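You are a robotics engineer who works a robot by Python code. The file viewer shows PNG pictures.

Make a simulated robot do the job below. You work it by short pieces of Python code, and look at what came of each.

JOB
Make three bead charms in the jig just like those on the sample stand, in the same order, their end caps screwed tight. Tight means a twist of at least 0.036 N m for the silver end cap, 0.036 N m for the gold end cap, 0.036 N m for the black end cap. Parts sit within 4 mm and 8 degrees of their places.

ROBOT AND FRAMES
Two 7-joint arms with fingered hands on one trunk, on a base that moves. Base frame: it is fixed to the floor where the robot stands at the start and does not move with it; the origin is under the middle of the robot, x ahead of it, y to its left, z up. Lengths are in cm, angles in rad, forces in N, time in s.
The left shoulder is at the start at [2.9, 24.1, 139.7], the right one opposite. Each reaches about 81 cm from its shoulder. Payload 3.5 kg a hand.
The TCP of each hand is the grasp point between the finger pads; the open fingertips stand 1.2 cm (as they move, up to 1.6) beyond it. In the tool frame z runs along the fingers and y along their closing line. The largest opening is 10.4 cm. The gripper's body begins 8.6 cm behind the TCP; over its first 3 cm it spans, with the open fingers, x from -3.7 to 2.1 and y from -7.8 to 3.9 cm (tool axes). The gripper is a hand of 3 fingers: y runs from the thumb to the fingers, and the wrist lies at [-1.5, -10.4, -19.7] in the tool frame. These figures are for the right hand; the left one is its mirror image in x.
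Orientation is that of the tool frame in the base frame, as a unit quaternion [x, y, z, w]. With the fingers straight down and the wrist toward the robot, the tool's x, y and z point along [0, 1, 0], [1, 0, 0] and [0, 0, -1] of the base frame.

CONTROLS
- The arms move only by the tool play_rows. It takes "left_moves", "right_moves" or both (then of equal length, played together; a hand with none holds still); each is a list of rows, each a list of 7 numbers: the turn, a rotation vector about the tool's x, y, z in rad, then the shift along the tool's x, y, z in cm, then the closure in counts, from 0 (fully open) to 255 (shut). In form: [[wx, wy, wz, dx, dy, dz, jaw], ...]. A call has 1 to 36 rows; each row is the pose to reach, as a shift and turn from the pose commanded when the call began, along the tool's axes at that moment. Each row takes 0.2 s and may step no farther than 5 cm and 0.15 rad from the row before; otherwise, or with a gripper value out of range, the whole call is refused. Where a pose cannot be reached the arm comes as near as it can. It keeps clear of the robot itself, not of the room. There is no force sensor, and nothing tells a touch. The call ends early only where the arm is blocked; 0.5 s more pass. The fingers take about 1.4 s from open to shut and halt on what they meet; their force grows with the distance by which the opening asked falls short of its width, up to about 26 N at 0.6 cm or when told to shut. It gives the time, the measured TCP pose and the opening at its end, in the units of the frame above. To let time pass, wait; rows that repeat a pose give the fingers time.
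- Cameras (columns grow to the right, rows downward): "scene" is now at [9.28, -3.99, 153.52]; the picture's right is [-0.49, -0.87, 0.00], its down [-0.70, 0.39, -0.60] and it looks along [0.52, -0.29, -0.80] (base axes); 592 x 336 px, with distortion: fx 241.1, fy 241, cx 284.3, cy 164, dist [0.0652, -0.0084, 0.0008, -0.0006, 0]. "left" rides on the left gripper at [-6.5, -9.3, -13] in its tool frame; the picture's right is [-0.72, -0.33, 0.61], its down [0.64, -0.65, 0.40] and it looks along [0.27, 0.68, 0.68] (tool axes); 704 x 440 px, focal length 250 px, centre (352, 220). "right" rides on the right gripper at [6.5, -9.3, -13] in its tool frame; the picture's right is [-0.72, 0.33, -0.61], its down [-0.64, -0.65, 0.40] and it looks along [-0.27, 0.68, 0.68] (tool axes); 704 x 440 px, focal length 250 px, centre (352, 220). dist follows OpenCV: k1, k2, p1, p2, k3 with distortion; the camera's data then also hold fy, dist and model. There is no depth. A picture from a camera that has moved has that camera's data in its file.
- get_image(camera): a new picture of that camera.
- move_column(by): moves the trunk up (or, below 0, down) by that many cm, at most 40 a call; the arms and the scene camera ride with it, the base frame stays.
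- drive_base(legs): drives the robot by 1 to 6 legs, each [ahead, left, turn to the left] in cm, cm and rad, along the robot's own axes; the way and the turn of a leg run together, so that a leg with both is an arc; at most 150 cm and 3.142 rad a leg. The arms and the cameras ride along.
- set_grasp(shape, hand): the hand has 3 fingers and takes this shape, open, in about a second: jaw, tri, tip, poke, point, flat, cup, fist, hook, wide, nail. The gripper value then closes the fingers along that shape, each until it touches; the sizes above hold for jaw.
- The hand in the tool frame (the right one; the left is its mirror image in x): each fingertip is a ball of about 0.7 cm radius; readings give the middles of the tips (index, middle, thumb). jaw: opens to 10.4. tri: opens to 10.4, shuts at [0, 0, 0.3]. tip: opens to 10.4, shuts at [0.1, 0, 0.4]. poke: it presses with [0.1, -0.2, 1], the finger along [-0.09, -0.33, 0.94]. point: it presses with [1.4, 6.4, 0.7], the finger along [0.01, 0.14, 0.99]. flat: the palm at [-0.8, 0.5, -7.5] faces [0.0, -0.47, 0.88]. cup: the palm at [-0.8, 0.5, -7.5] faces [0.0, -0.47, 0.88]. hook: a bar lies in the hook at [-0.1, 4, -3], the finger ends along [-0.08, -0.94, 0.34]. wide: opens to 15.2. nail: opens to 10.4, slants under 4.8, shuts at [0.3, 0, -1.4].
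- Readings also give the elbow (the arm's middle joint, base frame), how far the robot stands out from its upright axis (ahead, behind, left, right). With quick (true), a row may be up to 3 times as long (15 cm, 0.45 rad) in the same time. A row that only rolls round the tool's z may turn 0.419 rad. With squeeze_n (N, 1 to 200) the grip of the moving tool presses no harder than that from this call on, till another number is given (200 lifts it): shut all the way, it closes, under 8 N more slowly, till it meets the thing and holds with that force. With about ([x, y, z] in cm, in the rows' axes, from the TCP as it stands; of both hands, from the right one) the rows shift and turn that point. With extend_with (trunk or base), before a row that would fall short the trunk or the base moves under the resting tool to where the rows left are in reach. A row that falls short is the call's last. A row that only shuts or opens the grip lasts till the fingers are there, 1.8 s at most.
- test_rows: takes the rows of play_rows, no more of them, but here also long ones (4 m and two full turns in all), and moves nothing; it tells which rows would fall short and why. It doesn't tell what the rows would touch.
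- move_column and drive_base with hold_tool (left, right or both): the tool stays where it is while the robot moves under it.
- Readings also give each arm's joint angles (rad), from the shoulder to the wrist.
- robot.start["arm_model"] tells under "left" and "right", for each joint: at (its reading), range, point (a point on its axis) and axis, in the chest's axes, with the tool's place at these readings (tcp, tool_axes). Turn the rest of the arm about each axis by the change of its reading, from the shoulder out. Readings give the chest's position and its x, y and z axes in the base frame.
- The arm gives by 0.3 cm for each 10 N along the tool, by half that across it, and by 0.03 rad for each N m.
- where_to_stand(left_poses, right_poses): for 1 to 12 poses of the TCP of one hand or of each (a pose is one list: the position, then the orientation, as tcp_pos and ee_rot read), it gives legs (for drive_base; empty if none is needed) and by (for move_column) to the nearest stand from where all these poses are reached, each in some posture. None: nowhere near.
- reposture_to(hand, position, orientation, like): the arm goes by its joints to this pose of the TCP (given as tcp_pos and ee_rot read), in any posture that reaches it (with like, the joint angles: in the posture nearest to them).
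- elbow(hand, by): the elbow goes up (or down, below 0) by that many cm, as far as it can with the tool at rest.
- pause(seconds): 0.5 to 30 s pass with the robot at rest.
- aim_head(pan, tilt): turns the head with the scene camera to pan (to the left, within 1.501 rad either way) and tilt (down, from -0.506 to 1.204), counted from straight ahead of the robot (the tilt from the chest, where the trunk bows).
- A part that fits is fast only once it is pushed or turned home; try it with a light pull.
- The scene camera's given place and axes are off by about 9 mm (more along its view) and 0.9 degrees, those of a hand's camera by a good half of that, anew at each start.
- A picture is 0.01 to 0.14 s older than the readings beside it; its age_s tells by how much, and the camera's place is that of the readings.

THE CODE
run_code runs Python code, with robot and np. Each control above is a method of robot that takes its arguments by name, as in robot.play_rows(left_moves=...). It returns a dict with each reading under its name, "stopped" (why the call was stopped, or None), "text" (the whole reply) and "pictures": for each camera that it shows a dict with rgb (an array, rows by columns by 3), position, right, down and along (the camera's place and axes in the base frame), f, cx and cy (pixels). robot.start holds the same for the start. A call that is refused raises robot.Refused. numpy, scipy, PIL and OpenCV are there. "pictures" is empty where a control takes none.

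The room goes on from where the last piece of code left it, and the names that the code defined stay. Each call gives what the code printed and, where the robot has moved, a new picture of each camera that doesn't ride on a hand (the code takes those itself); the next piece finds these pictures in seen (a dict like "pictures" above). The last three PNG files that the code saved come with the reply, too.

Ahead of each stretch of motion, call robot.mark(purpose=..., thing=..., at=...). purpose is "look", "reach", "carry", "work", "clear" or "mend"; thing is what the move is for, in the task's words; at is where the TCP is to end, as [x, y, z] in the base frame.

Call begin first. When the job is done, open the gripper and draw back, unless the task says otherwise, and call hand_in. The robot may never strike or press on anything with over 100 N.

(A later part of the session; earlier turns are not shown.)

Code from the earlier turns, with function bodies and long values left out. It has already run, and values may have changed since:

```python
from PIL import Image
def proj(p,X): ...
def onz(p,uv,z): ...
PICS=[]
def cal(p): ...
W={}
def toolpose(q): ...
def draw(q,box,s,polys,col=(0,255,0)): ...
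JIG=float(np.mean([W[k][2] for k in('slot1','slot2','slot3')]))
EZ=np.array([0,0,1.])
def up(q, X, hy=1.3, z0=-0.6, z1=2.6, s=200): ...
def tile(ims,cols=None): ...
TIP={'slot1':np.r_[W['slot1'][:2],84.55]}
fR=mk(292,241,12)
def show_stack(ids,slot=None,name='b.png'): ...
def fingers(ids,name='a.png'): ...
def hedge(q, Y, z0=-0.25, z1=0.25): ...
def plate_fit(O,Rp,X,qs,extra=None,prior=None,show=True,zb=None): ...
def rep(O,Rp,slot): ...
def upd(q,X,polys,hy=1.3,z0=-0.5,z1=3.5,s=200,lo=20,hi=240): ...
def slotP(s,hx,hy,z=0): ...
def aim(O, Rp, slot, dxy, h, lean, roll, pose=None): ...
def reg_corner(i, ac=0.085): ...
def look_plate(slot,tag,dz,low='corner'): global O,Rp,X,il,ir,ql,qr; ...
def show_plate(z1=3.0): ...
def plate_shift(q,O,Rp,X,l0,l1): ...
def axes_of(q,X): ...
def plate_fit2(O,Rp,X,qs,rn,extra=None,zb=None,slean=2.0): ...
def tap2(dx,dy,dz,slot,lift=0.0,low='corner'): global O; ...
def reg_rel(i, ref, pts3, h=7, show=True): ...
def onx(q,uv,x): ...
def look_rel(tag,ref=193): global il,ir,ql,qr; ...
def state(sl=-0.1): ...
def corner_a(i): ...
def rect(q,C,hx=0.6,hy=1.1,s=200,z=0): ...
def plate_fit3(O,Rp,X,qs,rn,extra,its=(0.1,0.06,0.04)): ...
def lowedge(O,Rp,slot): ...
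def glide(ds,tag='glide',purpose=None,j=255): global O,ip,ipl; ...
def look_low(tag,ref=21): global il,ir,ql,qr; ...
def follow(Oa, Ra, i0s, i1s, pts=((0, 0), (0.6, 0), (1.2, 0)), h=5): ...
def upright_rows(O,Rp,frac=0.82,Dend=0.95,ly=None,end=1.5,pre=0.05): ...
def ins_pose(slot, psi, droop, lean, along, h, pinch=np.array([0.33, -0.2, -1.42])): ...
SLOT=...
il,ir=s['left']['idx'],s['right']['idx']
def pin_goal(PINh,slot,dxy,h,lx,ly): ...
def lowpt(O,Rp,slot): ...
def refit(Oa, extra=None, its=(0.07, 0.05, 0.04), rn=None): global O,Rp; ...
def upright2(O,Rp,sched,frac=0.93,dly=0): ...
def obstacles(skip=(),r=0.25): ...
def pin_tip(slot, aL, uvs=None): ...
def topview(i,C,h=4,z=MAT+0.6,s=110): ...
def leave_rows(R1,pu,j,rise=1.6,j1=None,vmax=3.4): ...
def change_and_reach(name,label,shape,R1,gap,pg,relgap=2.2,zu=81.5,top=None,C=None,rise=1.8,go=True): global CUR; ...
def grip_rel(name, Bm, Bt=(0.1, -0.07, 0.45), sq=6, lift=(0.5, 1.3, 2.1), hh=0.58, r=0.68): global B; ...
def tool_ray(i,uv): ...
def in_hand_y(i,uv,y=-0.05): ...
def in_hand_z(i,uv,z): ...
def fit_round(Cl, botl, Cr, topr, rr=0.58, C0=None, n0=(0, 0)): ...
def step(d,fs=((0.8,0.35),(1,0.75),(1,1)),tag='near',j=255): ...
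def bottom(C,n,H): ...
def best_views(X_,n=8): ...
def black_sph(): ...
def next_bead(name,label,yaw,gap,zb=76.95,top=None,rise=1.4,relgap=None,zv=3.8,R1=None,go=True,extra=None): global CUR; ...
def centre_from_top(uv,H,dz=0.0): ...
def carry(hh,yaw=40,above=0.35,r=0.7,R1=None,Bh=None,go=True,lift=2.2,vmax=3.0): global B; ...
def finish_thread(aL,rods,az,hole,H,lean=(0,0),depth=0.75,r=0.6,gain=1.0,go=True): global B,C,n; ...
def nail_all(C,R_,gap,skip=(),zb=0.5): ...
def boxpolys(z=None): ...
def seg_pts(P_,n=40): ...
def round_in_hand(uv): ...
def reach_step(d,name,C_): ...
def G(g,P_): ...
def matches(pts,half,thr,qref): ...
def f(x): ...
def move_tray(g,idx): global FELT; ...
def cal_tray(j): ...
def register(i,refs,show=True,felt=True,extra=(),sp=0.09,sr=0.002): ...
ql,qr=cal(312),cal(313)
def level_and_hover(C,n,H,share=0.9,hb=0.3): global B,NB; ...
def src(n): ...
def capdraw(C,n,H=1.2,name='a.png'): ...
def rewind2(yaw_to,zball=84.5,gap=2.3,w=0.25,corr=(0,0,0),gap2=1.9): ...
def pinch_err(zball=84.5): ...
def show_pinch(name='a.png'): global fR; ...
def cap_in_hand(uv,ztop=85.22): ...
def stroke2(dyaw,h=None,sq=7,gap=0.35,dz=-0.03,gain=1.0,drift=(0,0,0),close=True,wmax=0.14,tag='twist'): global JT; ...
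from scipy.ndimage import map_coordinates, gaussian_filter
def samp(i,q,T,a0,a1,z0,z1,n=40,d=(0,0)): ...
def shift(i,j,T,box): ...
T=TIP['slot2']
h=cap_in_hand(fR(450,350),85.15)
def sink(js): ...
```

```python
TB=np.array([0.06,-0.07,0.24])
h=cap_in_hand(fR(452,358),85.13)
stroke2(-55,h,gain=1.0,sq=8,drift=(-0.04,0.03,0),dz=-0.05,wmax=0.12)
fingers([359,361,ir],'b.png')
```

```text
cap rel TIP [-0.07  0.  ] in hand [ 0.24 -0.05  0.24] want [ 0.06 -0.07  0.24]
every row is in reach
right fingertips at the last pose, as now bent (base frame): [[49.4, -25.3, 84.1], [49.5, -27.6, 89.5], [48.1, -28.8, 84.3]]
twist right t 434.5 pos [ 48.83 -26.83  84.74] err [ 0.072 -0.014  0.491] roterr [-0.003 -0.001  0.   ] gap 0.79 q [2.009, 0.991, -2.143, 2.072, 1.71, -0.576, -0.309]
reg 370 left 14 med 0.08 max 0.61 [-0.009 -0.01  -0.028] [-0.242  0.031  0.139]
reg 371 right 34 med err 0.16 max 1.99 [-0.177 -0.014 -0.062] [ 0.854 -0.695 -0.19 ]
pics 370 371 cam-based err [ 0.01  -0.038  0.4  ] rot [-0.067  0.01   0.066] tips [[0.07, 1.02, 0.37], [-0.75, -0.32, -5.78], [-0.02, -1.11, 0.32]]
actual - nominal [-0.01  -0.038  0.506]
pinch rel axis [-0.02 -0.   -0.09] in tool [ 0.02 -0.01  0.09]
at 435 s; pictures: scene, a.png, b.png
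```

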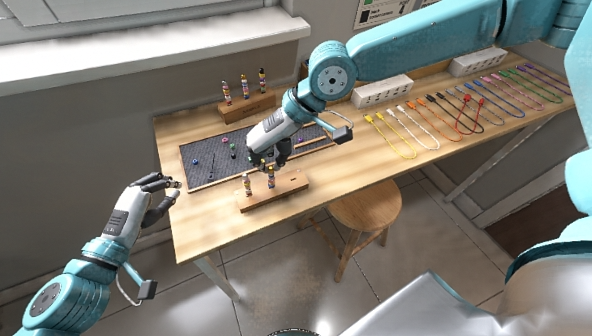

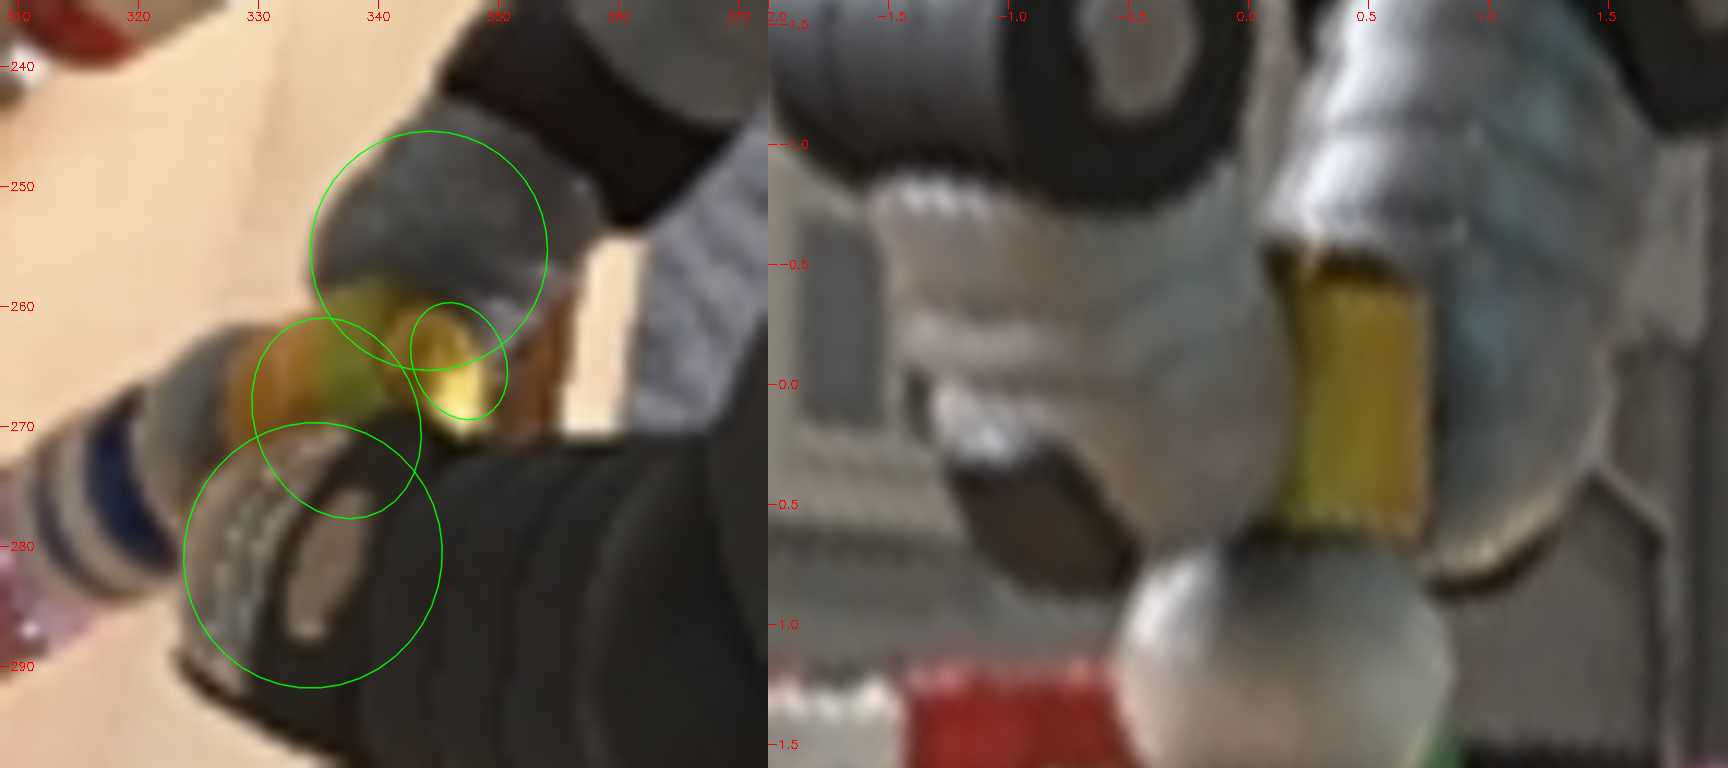

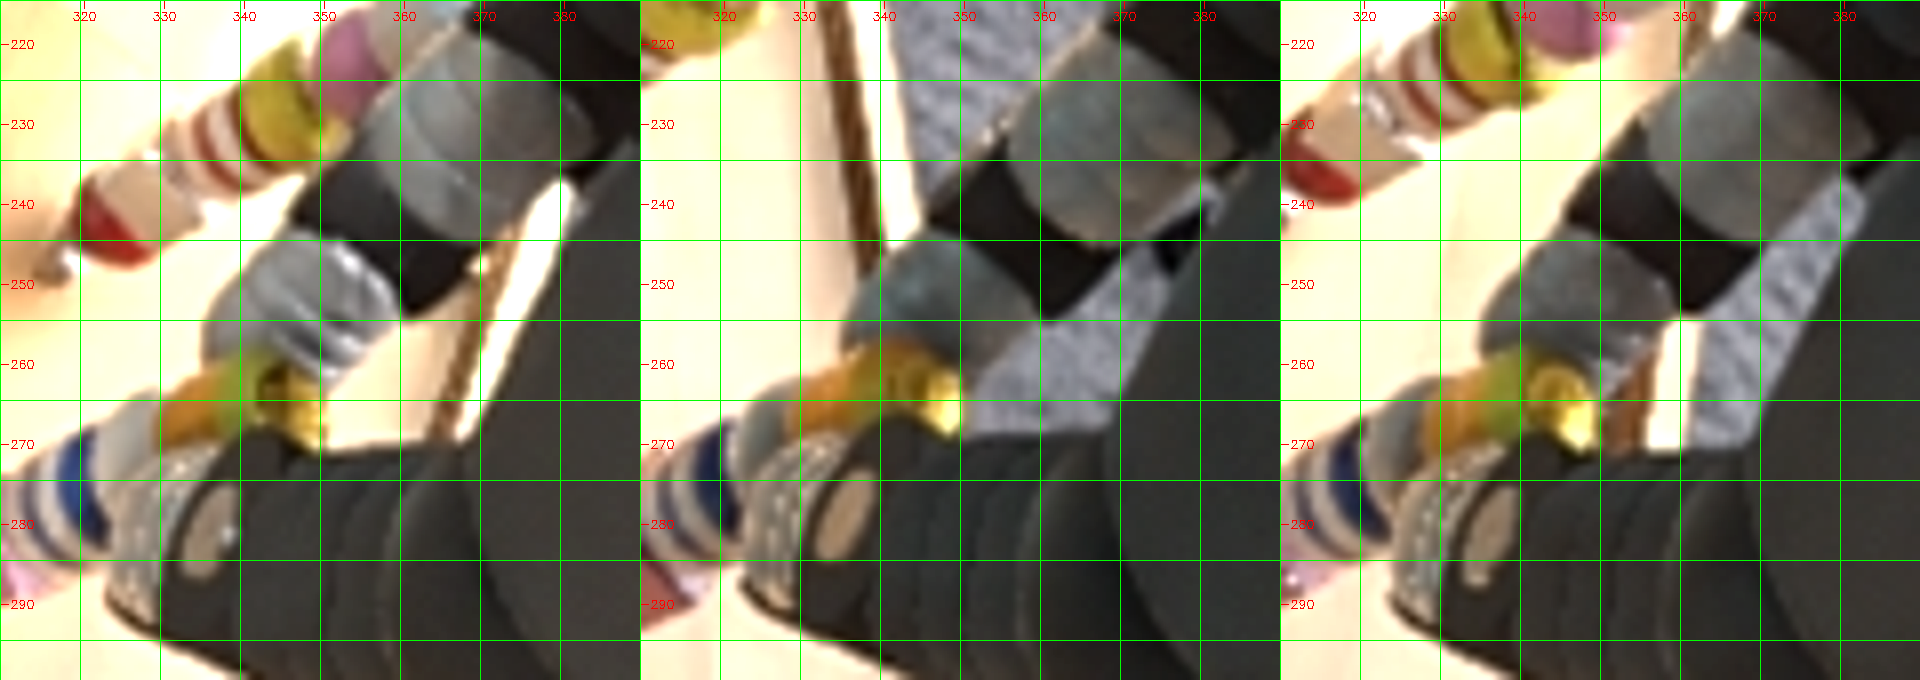

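```python
X=np.r_[W['slot2'][:2],JIG]
Image.fromarray(tile([up(cal(i),X,hy=0.9,z0=-0.4,z1=3.9,s=130) for i in(342,344,358,360,364,366,368,370)],8)).save('a.png')
```

```text
at 435 s; pictures: a.png
```

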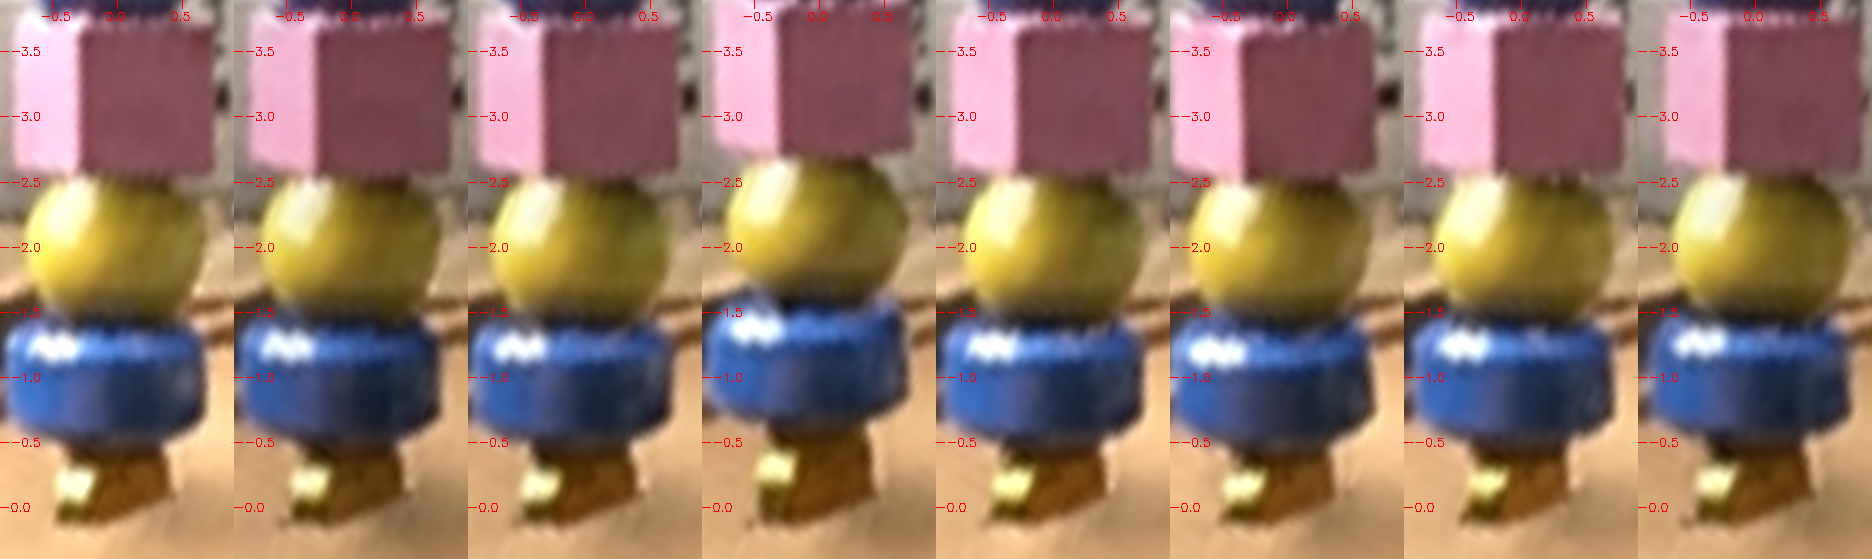

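```python
stroke2(-50,close=False,sq=8,drift=(-0.06,0.14,0),dz=-0.03,wmax=0.12)
fingers([361,371,ir],'b.png')
```

```text
every row is in reach
right fingertips at the last pose, as now bent (base frame): [[49.6, -26.5, 84.2], [48.8, -27.8, 90.5], [47.6, -27.4, 84.4]]
twist right t 436.8 pos [ 48.83 -27.    84.61] err [ 0.106 -0.235  0.396] roterr [-0.003 -0.003 -0.007] gap 0.87 q [1.806, 0.983, -1.955, 2.346, 0.716, -1.044, 1.285]
reg 372 left 12 med 0.11 max 0.43 [-0.011  0.01  -0.024] [-0.235  0.114 -0.514]
reg 373 right 99 med err 0.21 max 3.0 [ 0.026 -0.032 -0.108] [0.609 0.847 4.619]
pics 372 373 cam-based err [-0.019 -0.086  0.457] rot [-0.105 -0.192 -0.514] tips [[0.07, 1.02, 0.37], [-0.76, -0.31, -5.47], [0.06, -1.17, 0.3]]
actual - nominal [-0.021 -0.093  0.559]
pinch rel axis [-0.09  0.08 -0.07] in tool [ 0.11 -0.06  0.07]
at 437 s; pictures: scene, a.png, b.png
```

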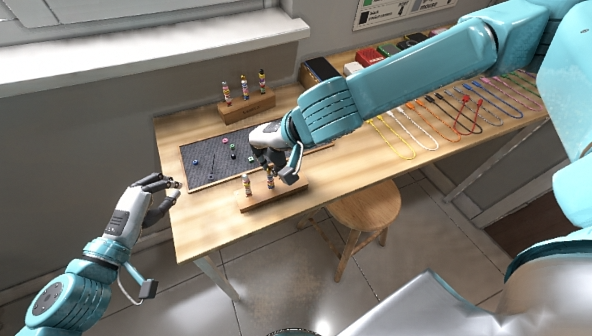

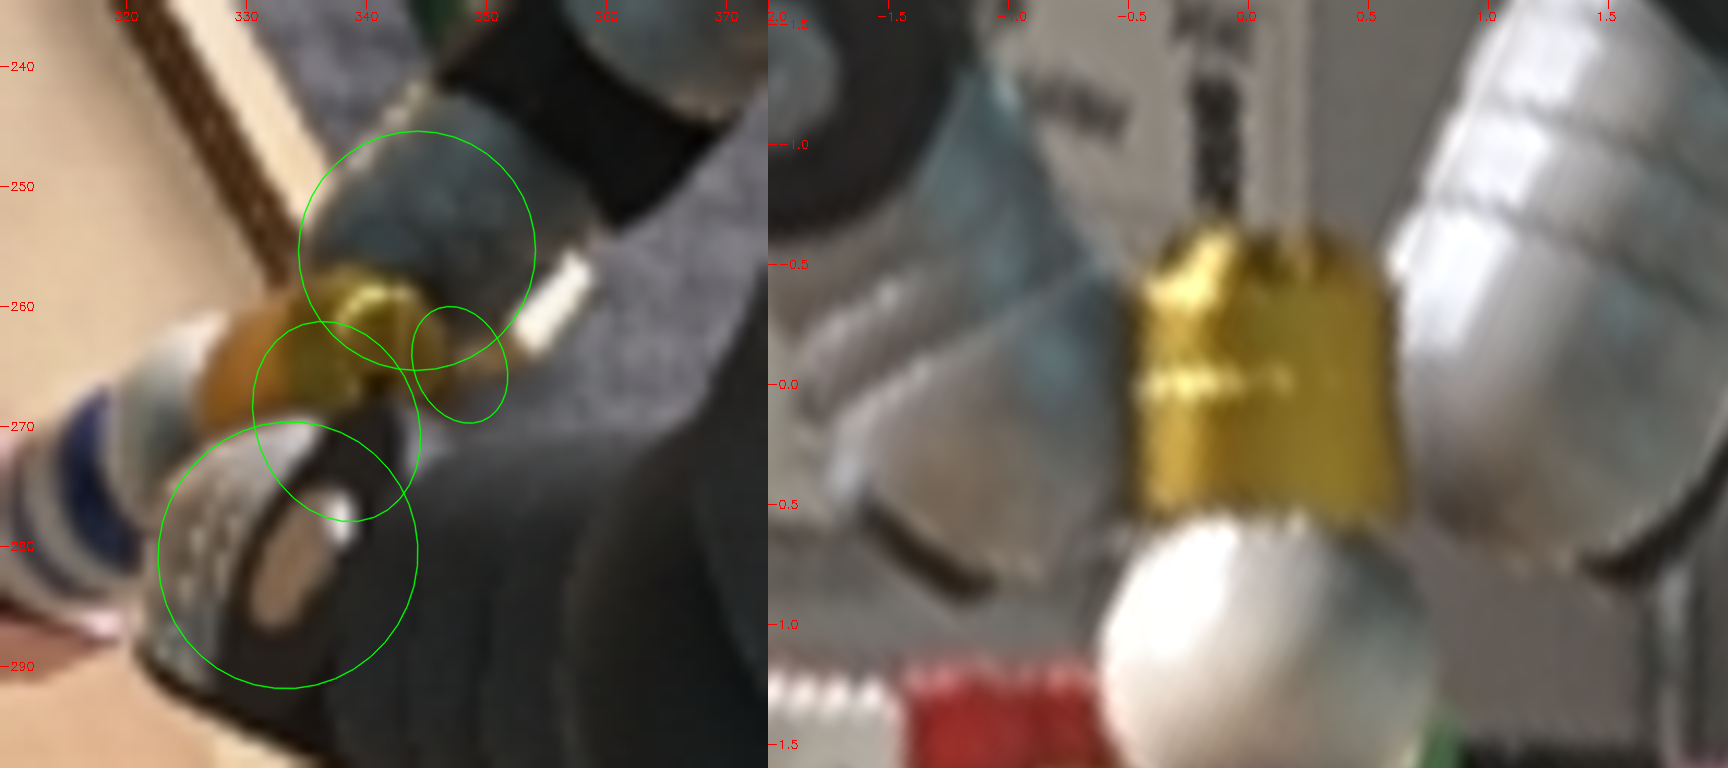

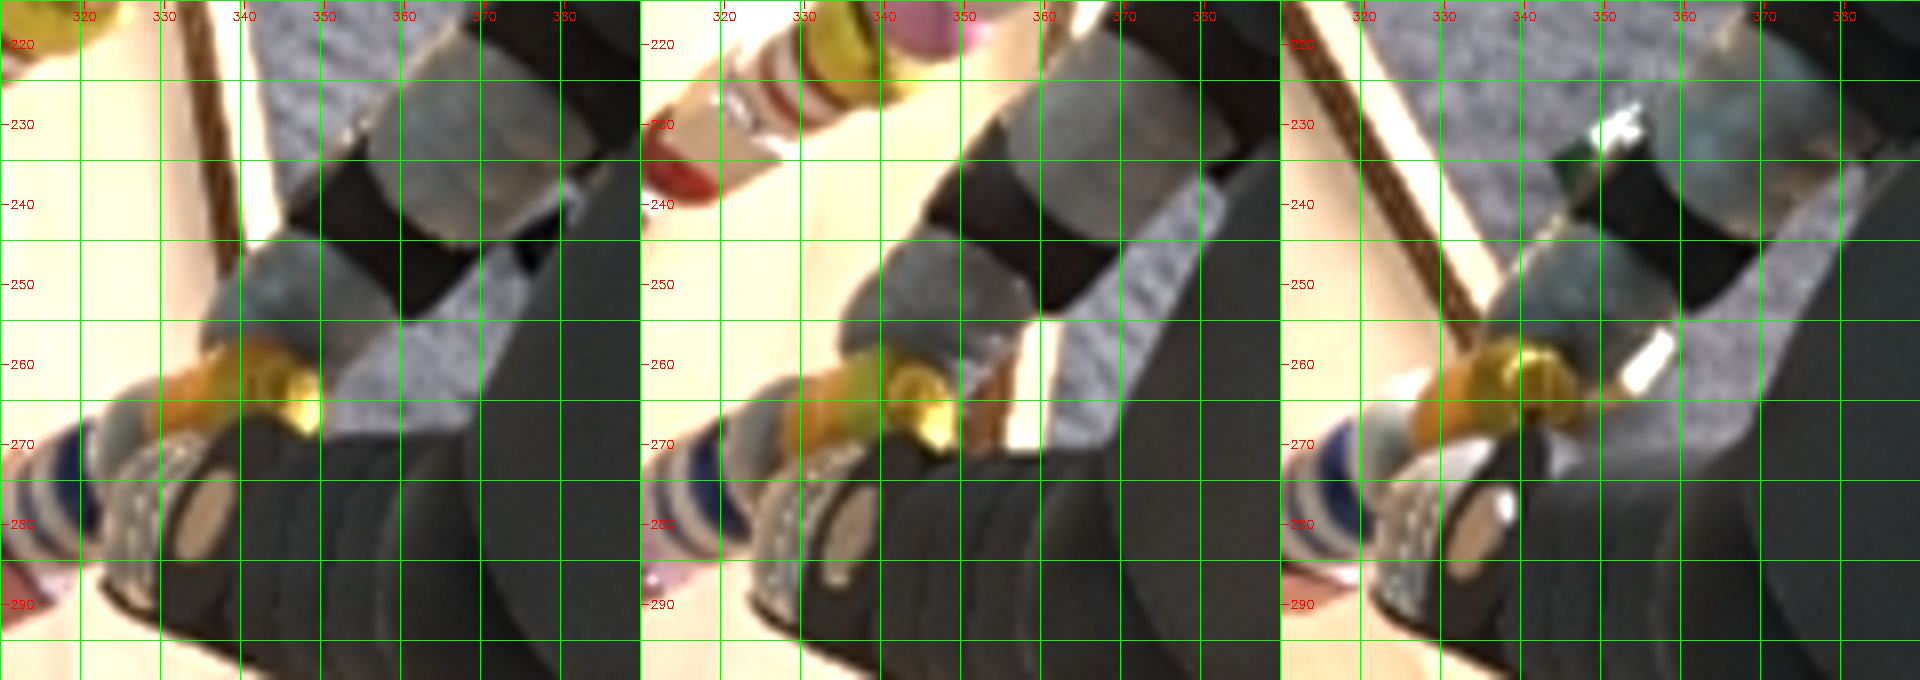

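```python
from scipy.ndimage import gaussian_filter1d
def ringz(i,T=None,ref=None):
    # height of the cap's bright ring above the striped bead, along the charm
    T=TIP[SLOT] if T is None else T;q=cal(342)
    s=shift(342,i,T,(-0.5,0.5,-3.2,-1.9));w=shift(342,i,T,(-0.7,-0.2,-1.7,-0.7))
    v=(T-q['position'])*[1,1,0];v/=np.linalg.norm(v);ax=np.array([v[1],-v[0],0])
    A,Z=np.meshgrid(np.linspace(-0.45,0.0,16)+s[0]*1.4,np.linspace(-0.25,0.45,141));uv=proj(q,T+A.reshape(-1,1)*ax+Z.reshape(-1,1)*EZ)
    im=PICS[i]['rgb'].astype(float).sum(2);p=map_coordinates(im,[uv[:,1],uv[:,0]],order=3).reshape(141,16).mean(1);z=Z[:,0]
    d=p-gaussian_filter1d(p,25,mode='nearest');k=np.argmax(d[15:-15])+15;ww=np.clip(d[k-15:k+16],0,None);zr=(z[k-15:k+16]*ww).sum()/ww.sum()
    return round(zr,3),round(s[1],3),round(zr-s[1],3)
for i,a in((336,60),(338,60),(340,215),(342,215),(344,310),(346,370),(348,370),(352,470),(354,522),(356,522),(362,662),(364,662),(366,815),(372,920)): print(i,a,ringz(i))
```

```text
336 60 (np.float64(0.079), np.float64(-0.001), np.float64(0.08))
338 60 (np.float64(0.079), np.float64(-0.004), np.float64(0.083))
340 215 (np.float64(0.127), np.float64(0.042), np.float64(0.086))
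342 215 (np.float64(0.053), np.float64(0.0), np.float64(0.053))
344 310 (np.float64(0.074), np.float64(-0.003), np.float64(0.078))
346 370 (np.float64(0.098), np.float64(0.042), np.float64(0.055))
348 370 (np.float64(0.022), np.float64(-0.002), np.float64(0.024))
352 470 (np.float64(0.012), np.float64(-0.013), np.float64(0.026))
354 522 (np.float64(0.102), np.float64(0.11), np.float64(-0.008))
356 522 (np.float64(-0.003), np.float64(-0.014), np.float64(0.01))
362 662 (np.float64(0.041), np.float64(0.054), np.float64(-0.013))
364 662 (np.float64(0.001), np.float64(0.009), np.float64(-0.008))
366 815 (np.float64(-0.034), np.float64(-0.065), np.float64(0.031))
372 920 (np.float64(-0.003), np.float64(-0.011), np.float64(0.008))
at 437 s; pictures: none, as the robot has not moved
```

```python
rewind2(140,corr=(0.03,-0.08,0.0));show_pinch()
sink((338,348,356,364,il));print(ringz(il))
Image.fromarray(tile([up(cal(i),TIP[SLOT],hy=0.8,z0=-1.2,z1=1.0,s=280) for i in(348,356,364,il)],4)).save('b.png')
```

```text
every row is in reach
right fingertips at the last pose, as now bent (base frame): [[47.9, -26.4, 84.3], [49.6, -26.5, 90.2], [49.6, -27.8, 84.4]]
rewind right t 440.6 pos [ 48.64 -26.93  84.61] err [-0.102 -0.116  0.317] roterr [0.001 0.001 0.007] gap 1.83 q [1.756, 0.686, -1.827, 1.552, 2.241, -1.384, -1.74]
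reg 374 left 12 med 0.12 max 0.85 [-0.003 -0.018 -0.015] [0.185 0.032 0.111]
reg 375 right 75 med err 0.75 max 2.82 [-0.007 -0.075  0.042] [-0.019 -2.033 -1.109]
pics 374 375 cam-based err [-0.209  0.002  0.33 ] rot [0.083 0.076 0.566] tips [[-0.05, 1.67, 0.51], [-0.91, -0.46, -4.72], [0.05, -1.73, 0.34]]
actual - nominal [-0.213 -0.017  0.441]
pinch rel axis [-0.16 -0.   -0.12] in tool [0.1  0.12 0.12]
338 cap [-0.032  0.027] stripe [-0.031 -0.004] eye [-0.031 -0.008] rel 0.031
348 cap [ 0.008 -0.023] stripe [ 0.006 -0.002] eye [ 0.007 -0.   ] rel -0.021
356 cap [-0.016 -0.05 ] stripe [-0.011 -0.013] eye [-0.001 -0.012] rel -0.037
364 cap [-0.013 -0.048] stripe [-0.012  0.01 ] eye [-0.013  0.017] rel -0.058
374 cap [-0.029 -0.118] stripe [-0.003 -0.032] eye [-0.018 -0.025] rel -0.087
(np.float64(-0.066), np.float64(-0.033), np.float64(-0.034))
at 441 s; pictures: scene, a.png, b.png
```

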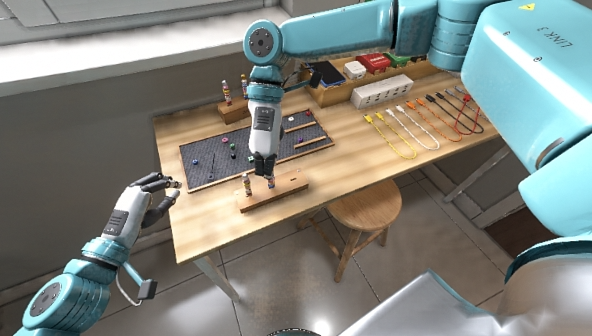

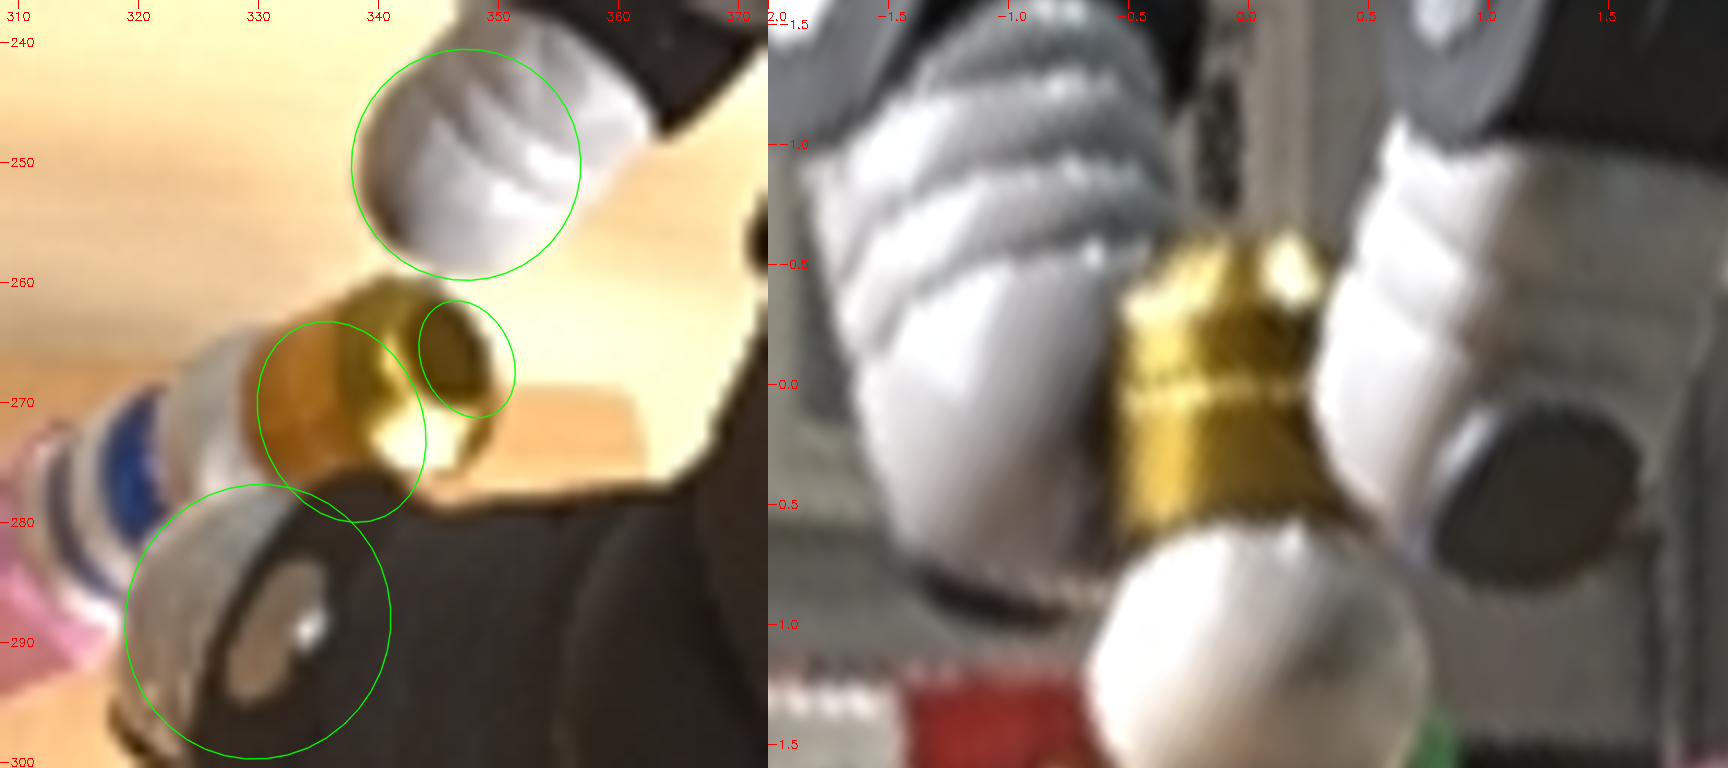

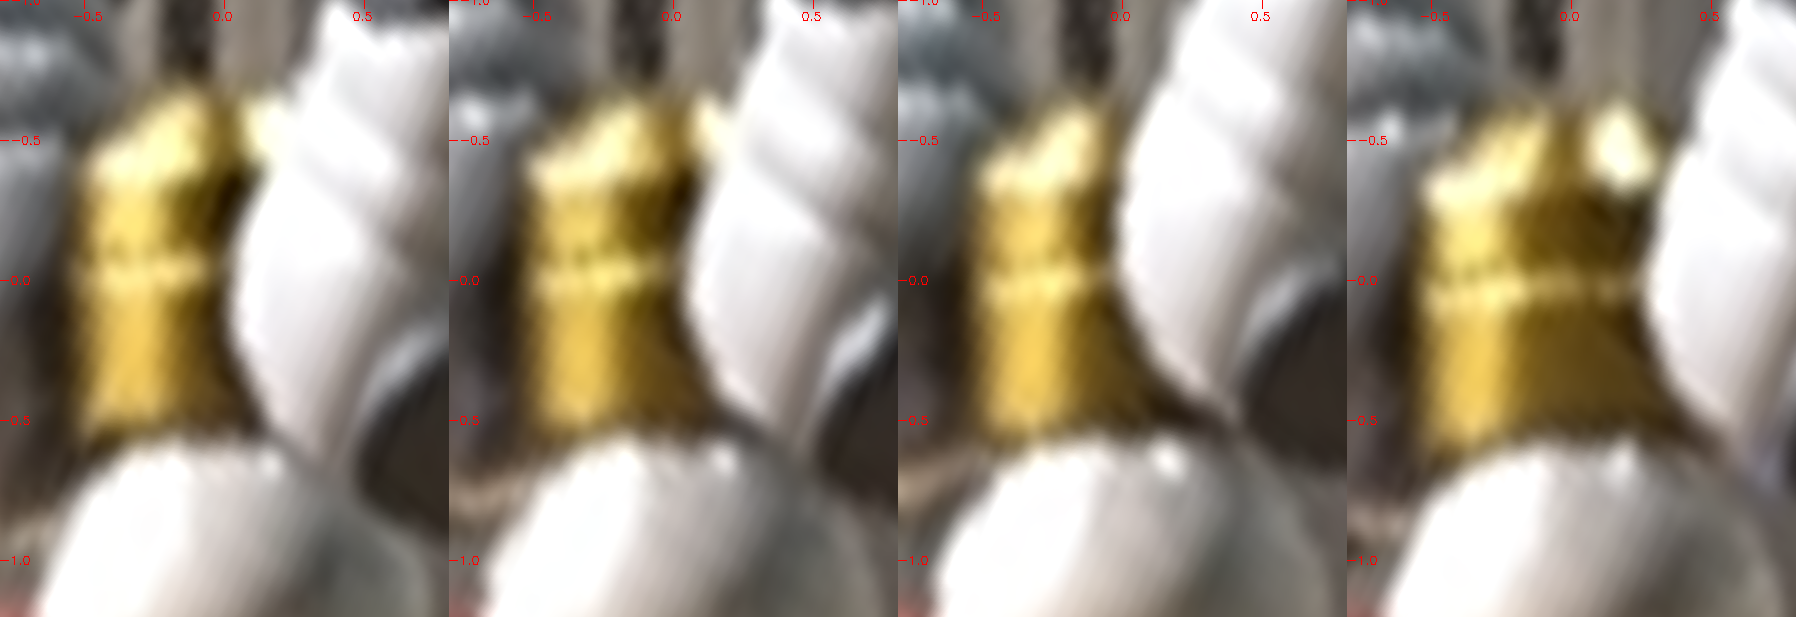

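```python
for i,uv,zt in((341,(345.5,263.6),85.3),(345,(344.3,265),85.25),(347,(343.5,261),85.27),(351,(348.5,262.5),85.43),(353,(348.5,262.5),85.17),(355,(349,263),85.25),(359,(346.5,265),85.15),(361,(346,264),85.27),(363,(345.5,263),85.18),(371,(345,265.5),85.12),(373,(342.5,263),85.15),(367,(337,259.5),85.17)):
    q=cal(i);X=onz(q,uv,zt);p,R_=toolpose(i);print(i,(R_.T@(X-p)).round(2),(X-TIP[SLOT]).round(2))
```

```text
341 [ 0.19 -0.12 -0.63] [-0.06  0.1   0.75]
345 [ 0.2  -0.23 -0.57] [-0.07  0.02  0.7 ]
347 [ 0.35  0.02 -0.52] [0.17 0.12 0.72]
351 [ 0.05  0.05 -0.69] [-0.02  0.2   0.88]
353 [ 0.03  0.09 -0.64] [0.17 0.01 0.62]
355 [-0.03  0.09 -0.63] [ 0.11 -0.24  0.7 ]
359 [ 0.09 -0.17 -0.65] [0.06 0.06 0.6 ]
361 [ 0.14 -0.11 -0.62] [0.07 0.01 0.72]
363 [ 0.17 -0.03 -0.56] [-0.01 -0.02  0.63]
371 [ 0.09 -0.15 -0.47] [-0.07 -0.06  0.57]
373 [ 0.34 -0.13 -0.48] [-0.22  0.32  0.6 ]
367 [ 0.84 -0.24 -0.56] [-0.07  0.62  0.62]
at 441 s; pictures: none, as the robot has not moved
```

```python
TB=np.array([0.04,-0.07,0.24])
h=cap_in_hand(fR(455,352),85.10)
stroke2(-55,h,gain=1.0,sq=8,drift=(-0.05,0.03,0),dz=-0.03,wmax=0.12)
fingers([359,371,ir],'b.png')
```

```text
cap rel TIP [-0.07  0.02] in hand [-0.02 -0.12  0.24] want [ 0.04 -0.07  0.24]
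every row is in reach
right fingertips at the last pose, as now bent (base frame): [[48.9, -25.3, 84.3], [49.7, -27.5, 89.4], [48.7, -28.7, 84.4]]
twist right t 443.8 pos [ 48.78 -26.82  84.71] err [-0.02  -0.05   0.472] roterr [ 0.002  0.    -0.007] gap 0.8 q [1.862, 0.99, -1.963, 1.953, 1.993, -0.731, -0.803]
reg 376 left 13 med 0.11 max 0.32 [0.022 0.006 0.017] [ 0.046  0.134 -0.401]
reg 377 right 78 med err 0.1 max 2.72 [-0.135 -0.063  0.053] [0.303 0.92  1.059]
pics 376 377 cam-based err [0.021 0.056 0.407] rot [ 0.174  0.039 -0.29 ] tips [[0.27, 0.95, 0.45], [-0.96, -0.21, -5.9], [0.08, -1.23, 0.26]]
actual - nominal [-0.022  0.052  0.496]
pinch rel axis [ 0.07  0.12 -0.09] in tool [-0.06  0.13  0.1 ]
at 444 s; pictures: scene, a.png, b.png
```

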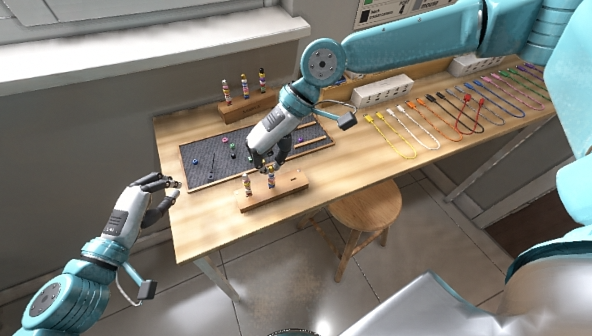

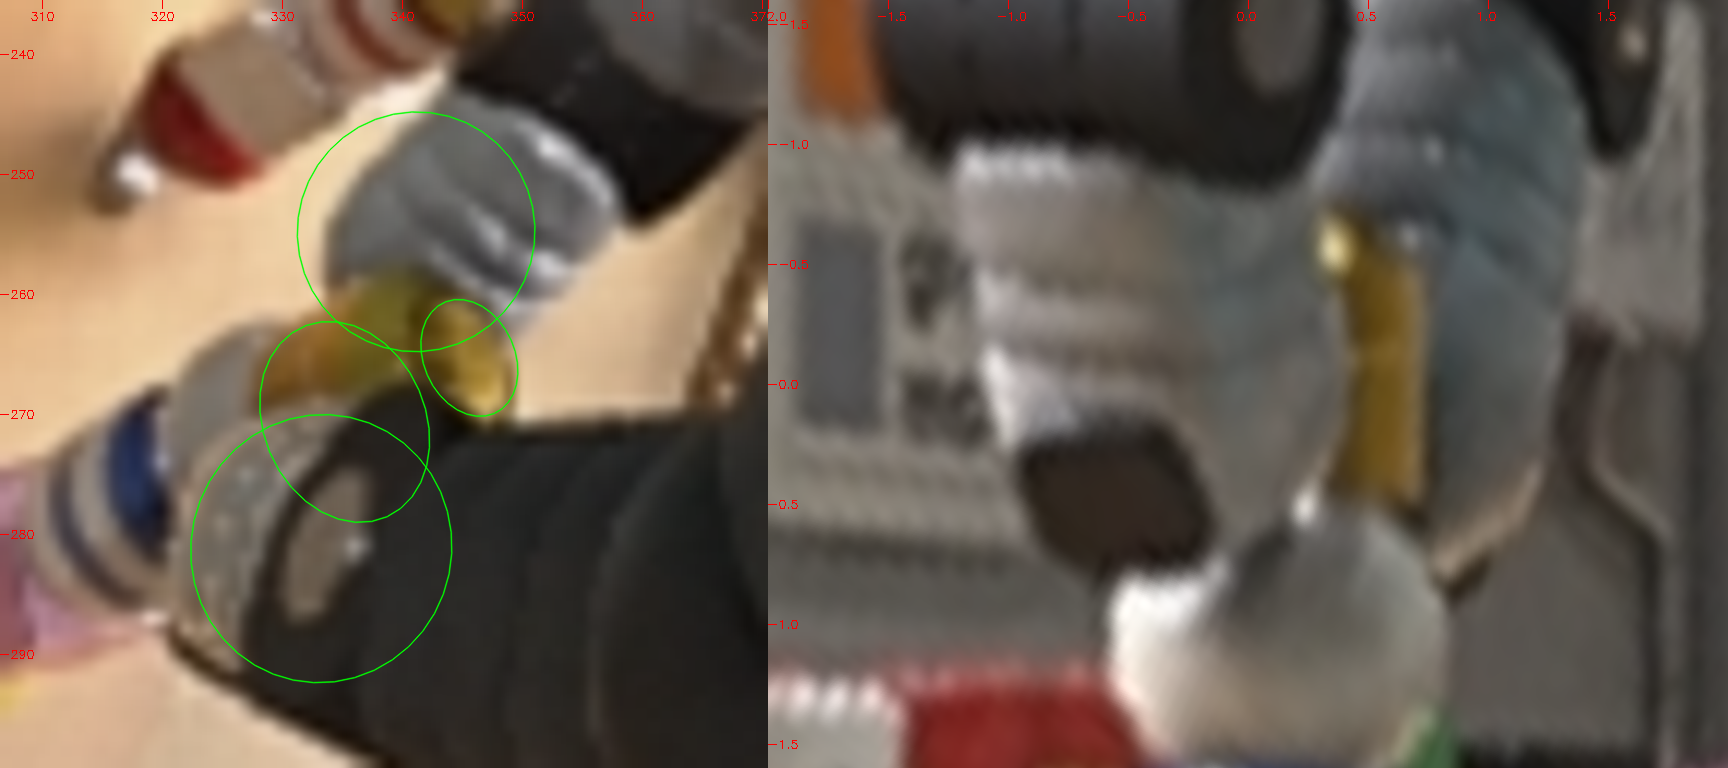

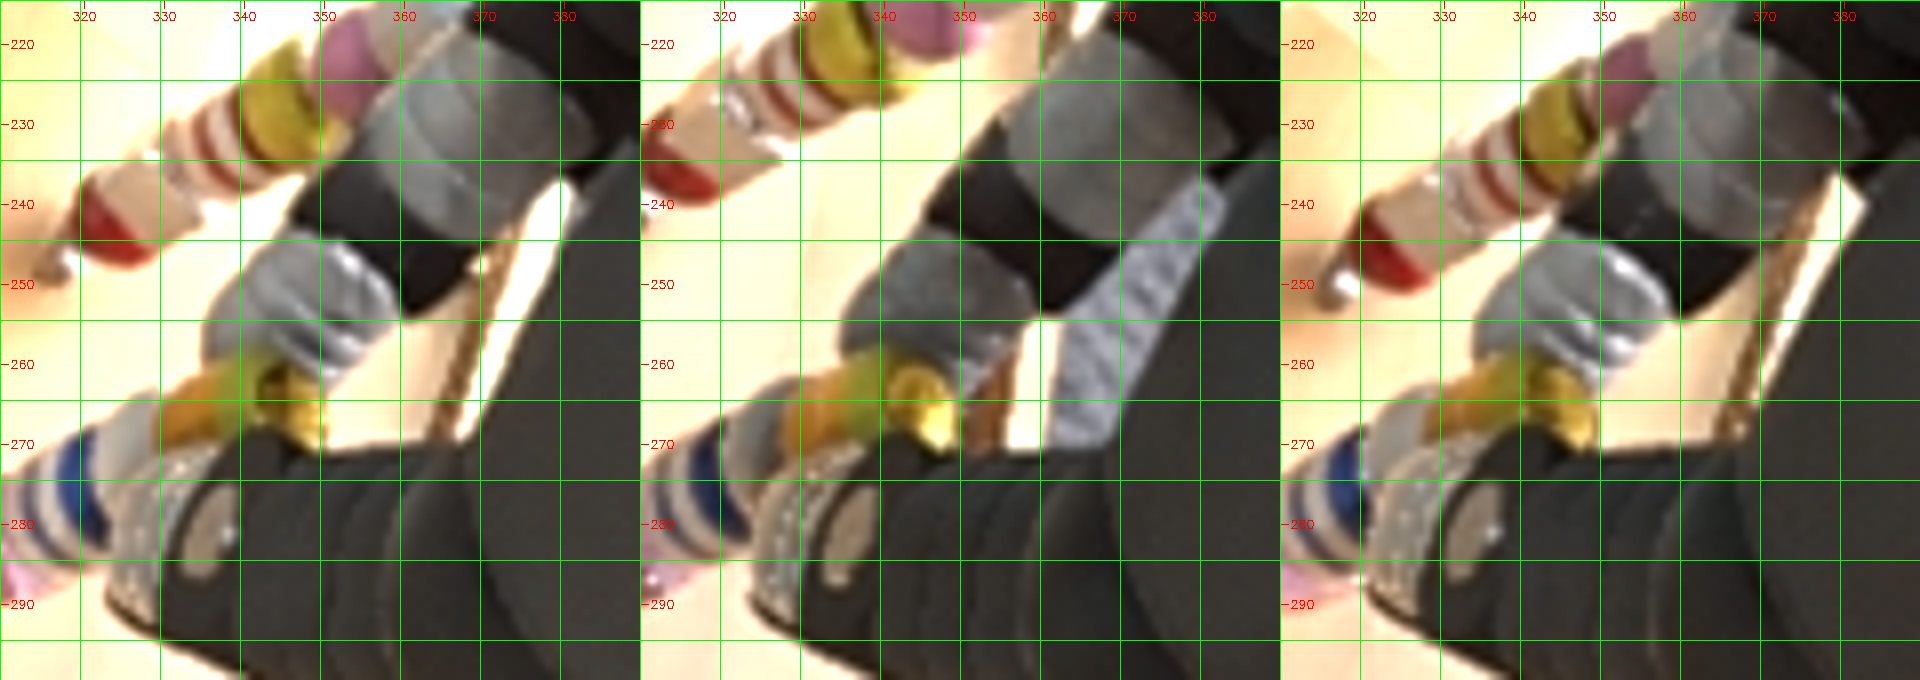

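```python
stroke2(-60,close=False,sq=8,drift=(-0.12,0.02,0),dz=-0.08,wmax=0.12)
fingers([373,377,ir],'b.png')
```

```text
every row is in reach
right fingertips at the last pose, as now bent (base frame): [[49.5, -26.4, 84.2], [48.9, -28.0, 90.5], [47.6, -27.4, 84.3]]
twist right t 446.2 pos [ 48.73 -26.93  84.56] err [-0.018 -0.121  0.391] roterr [-0.003  0.003  0.001] gap 0.23 q [1.803, 1.03, -1.962, 2.353, 0.693, -0.955, 1.196]
reg 378 left 13 med 0.18 max 0.56 [-0.021 -0.01  -0.03 ] [-0.318 -0.262  0.411]
reg 379 right 79 med err 0.19 max 3.04 [ 0.    -0.074 -0.03 ] [-0.72  -1.558  3.348]
pics 378 379 cam-based err [ 0.018 -0.06   0.387] rot [-0.046  0.217 -0.073] tips [[0.2, 0.35, 0.33], [-0.8, -0.32, -5.45], [0.1, -0.83, 0.23]]
actual - nominal [ 0.014 -0.05   0.486]
pinch rel axis [-0.02  0.04 -0.18] in tool [ 0.04 -0.    0.19]
at 446 s; pictures: scene, a.png, b.png
```

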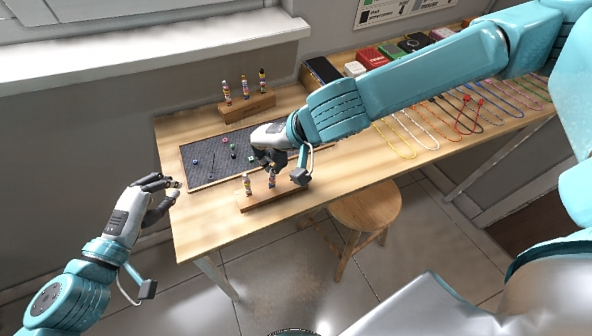

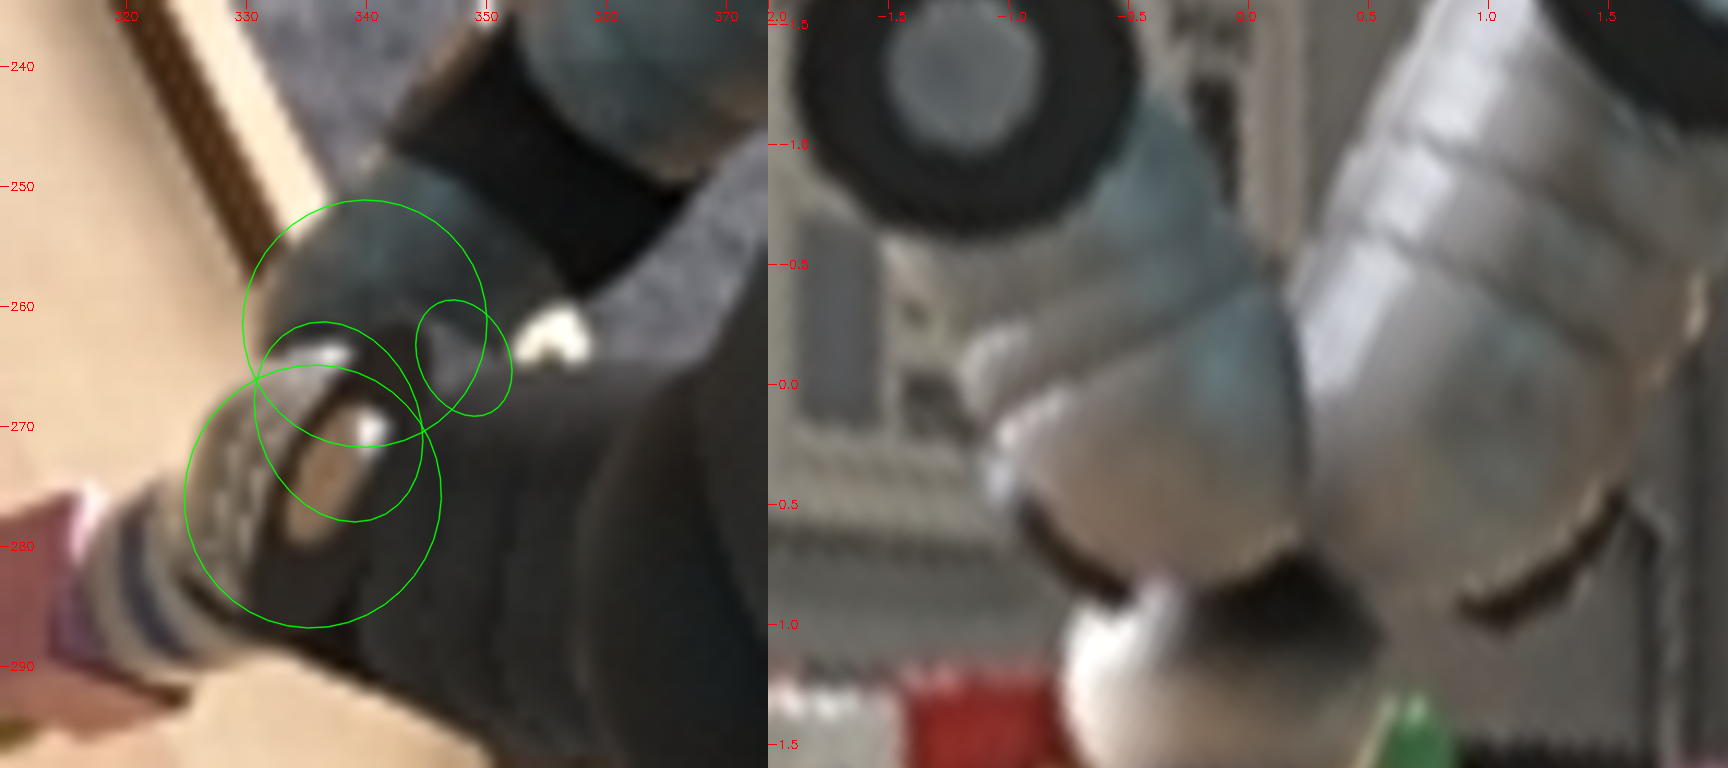

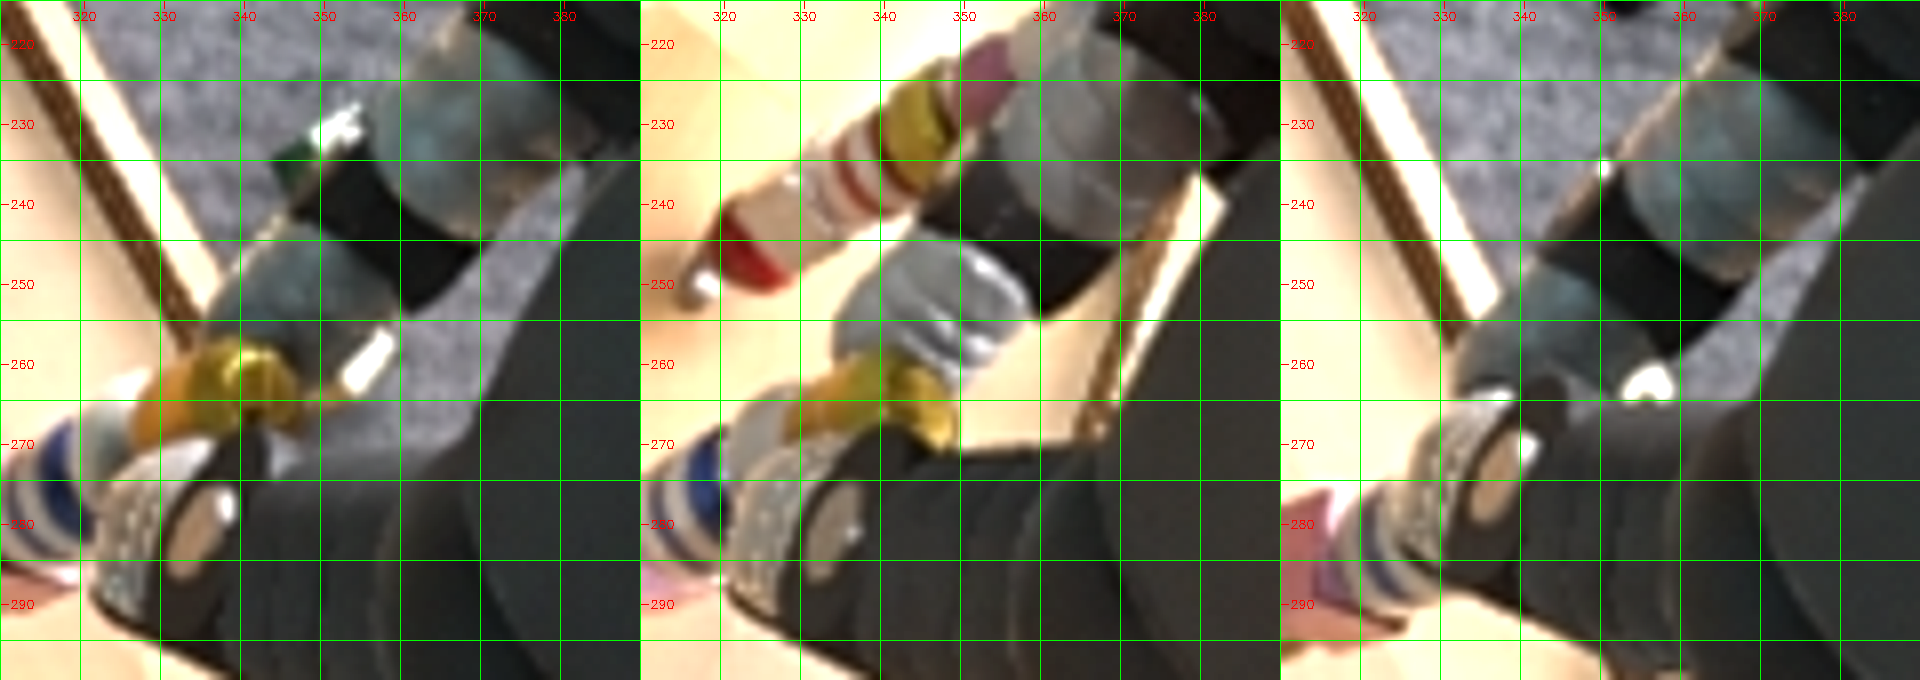

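```python
show_stack([374,376,378]);Image.fromarray(draw(qr,(270,220,400,330),10,[])).save('a.png')
```

```text
at 446 s; pictures: b.png, a.png
```

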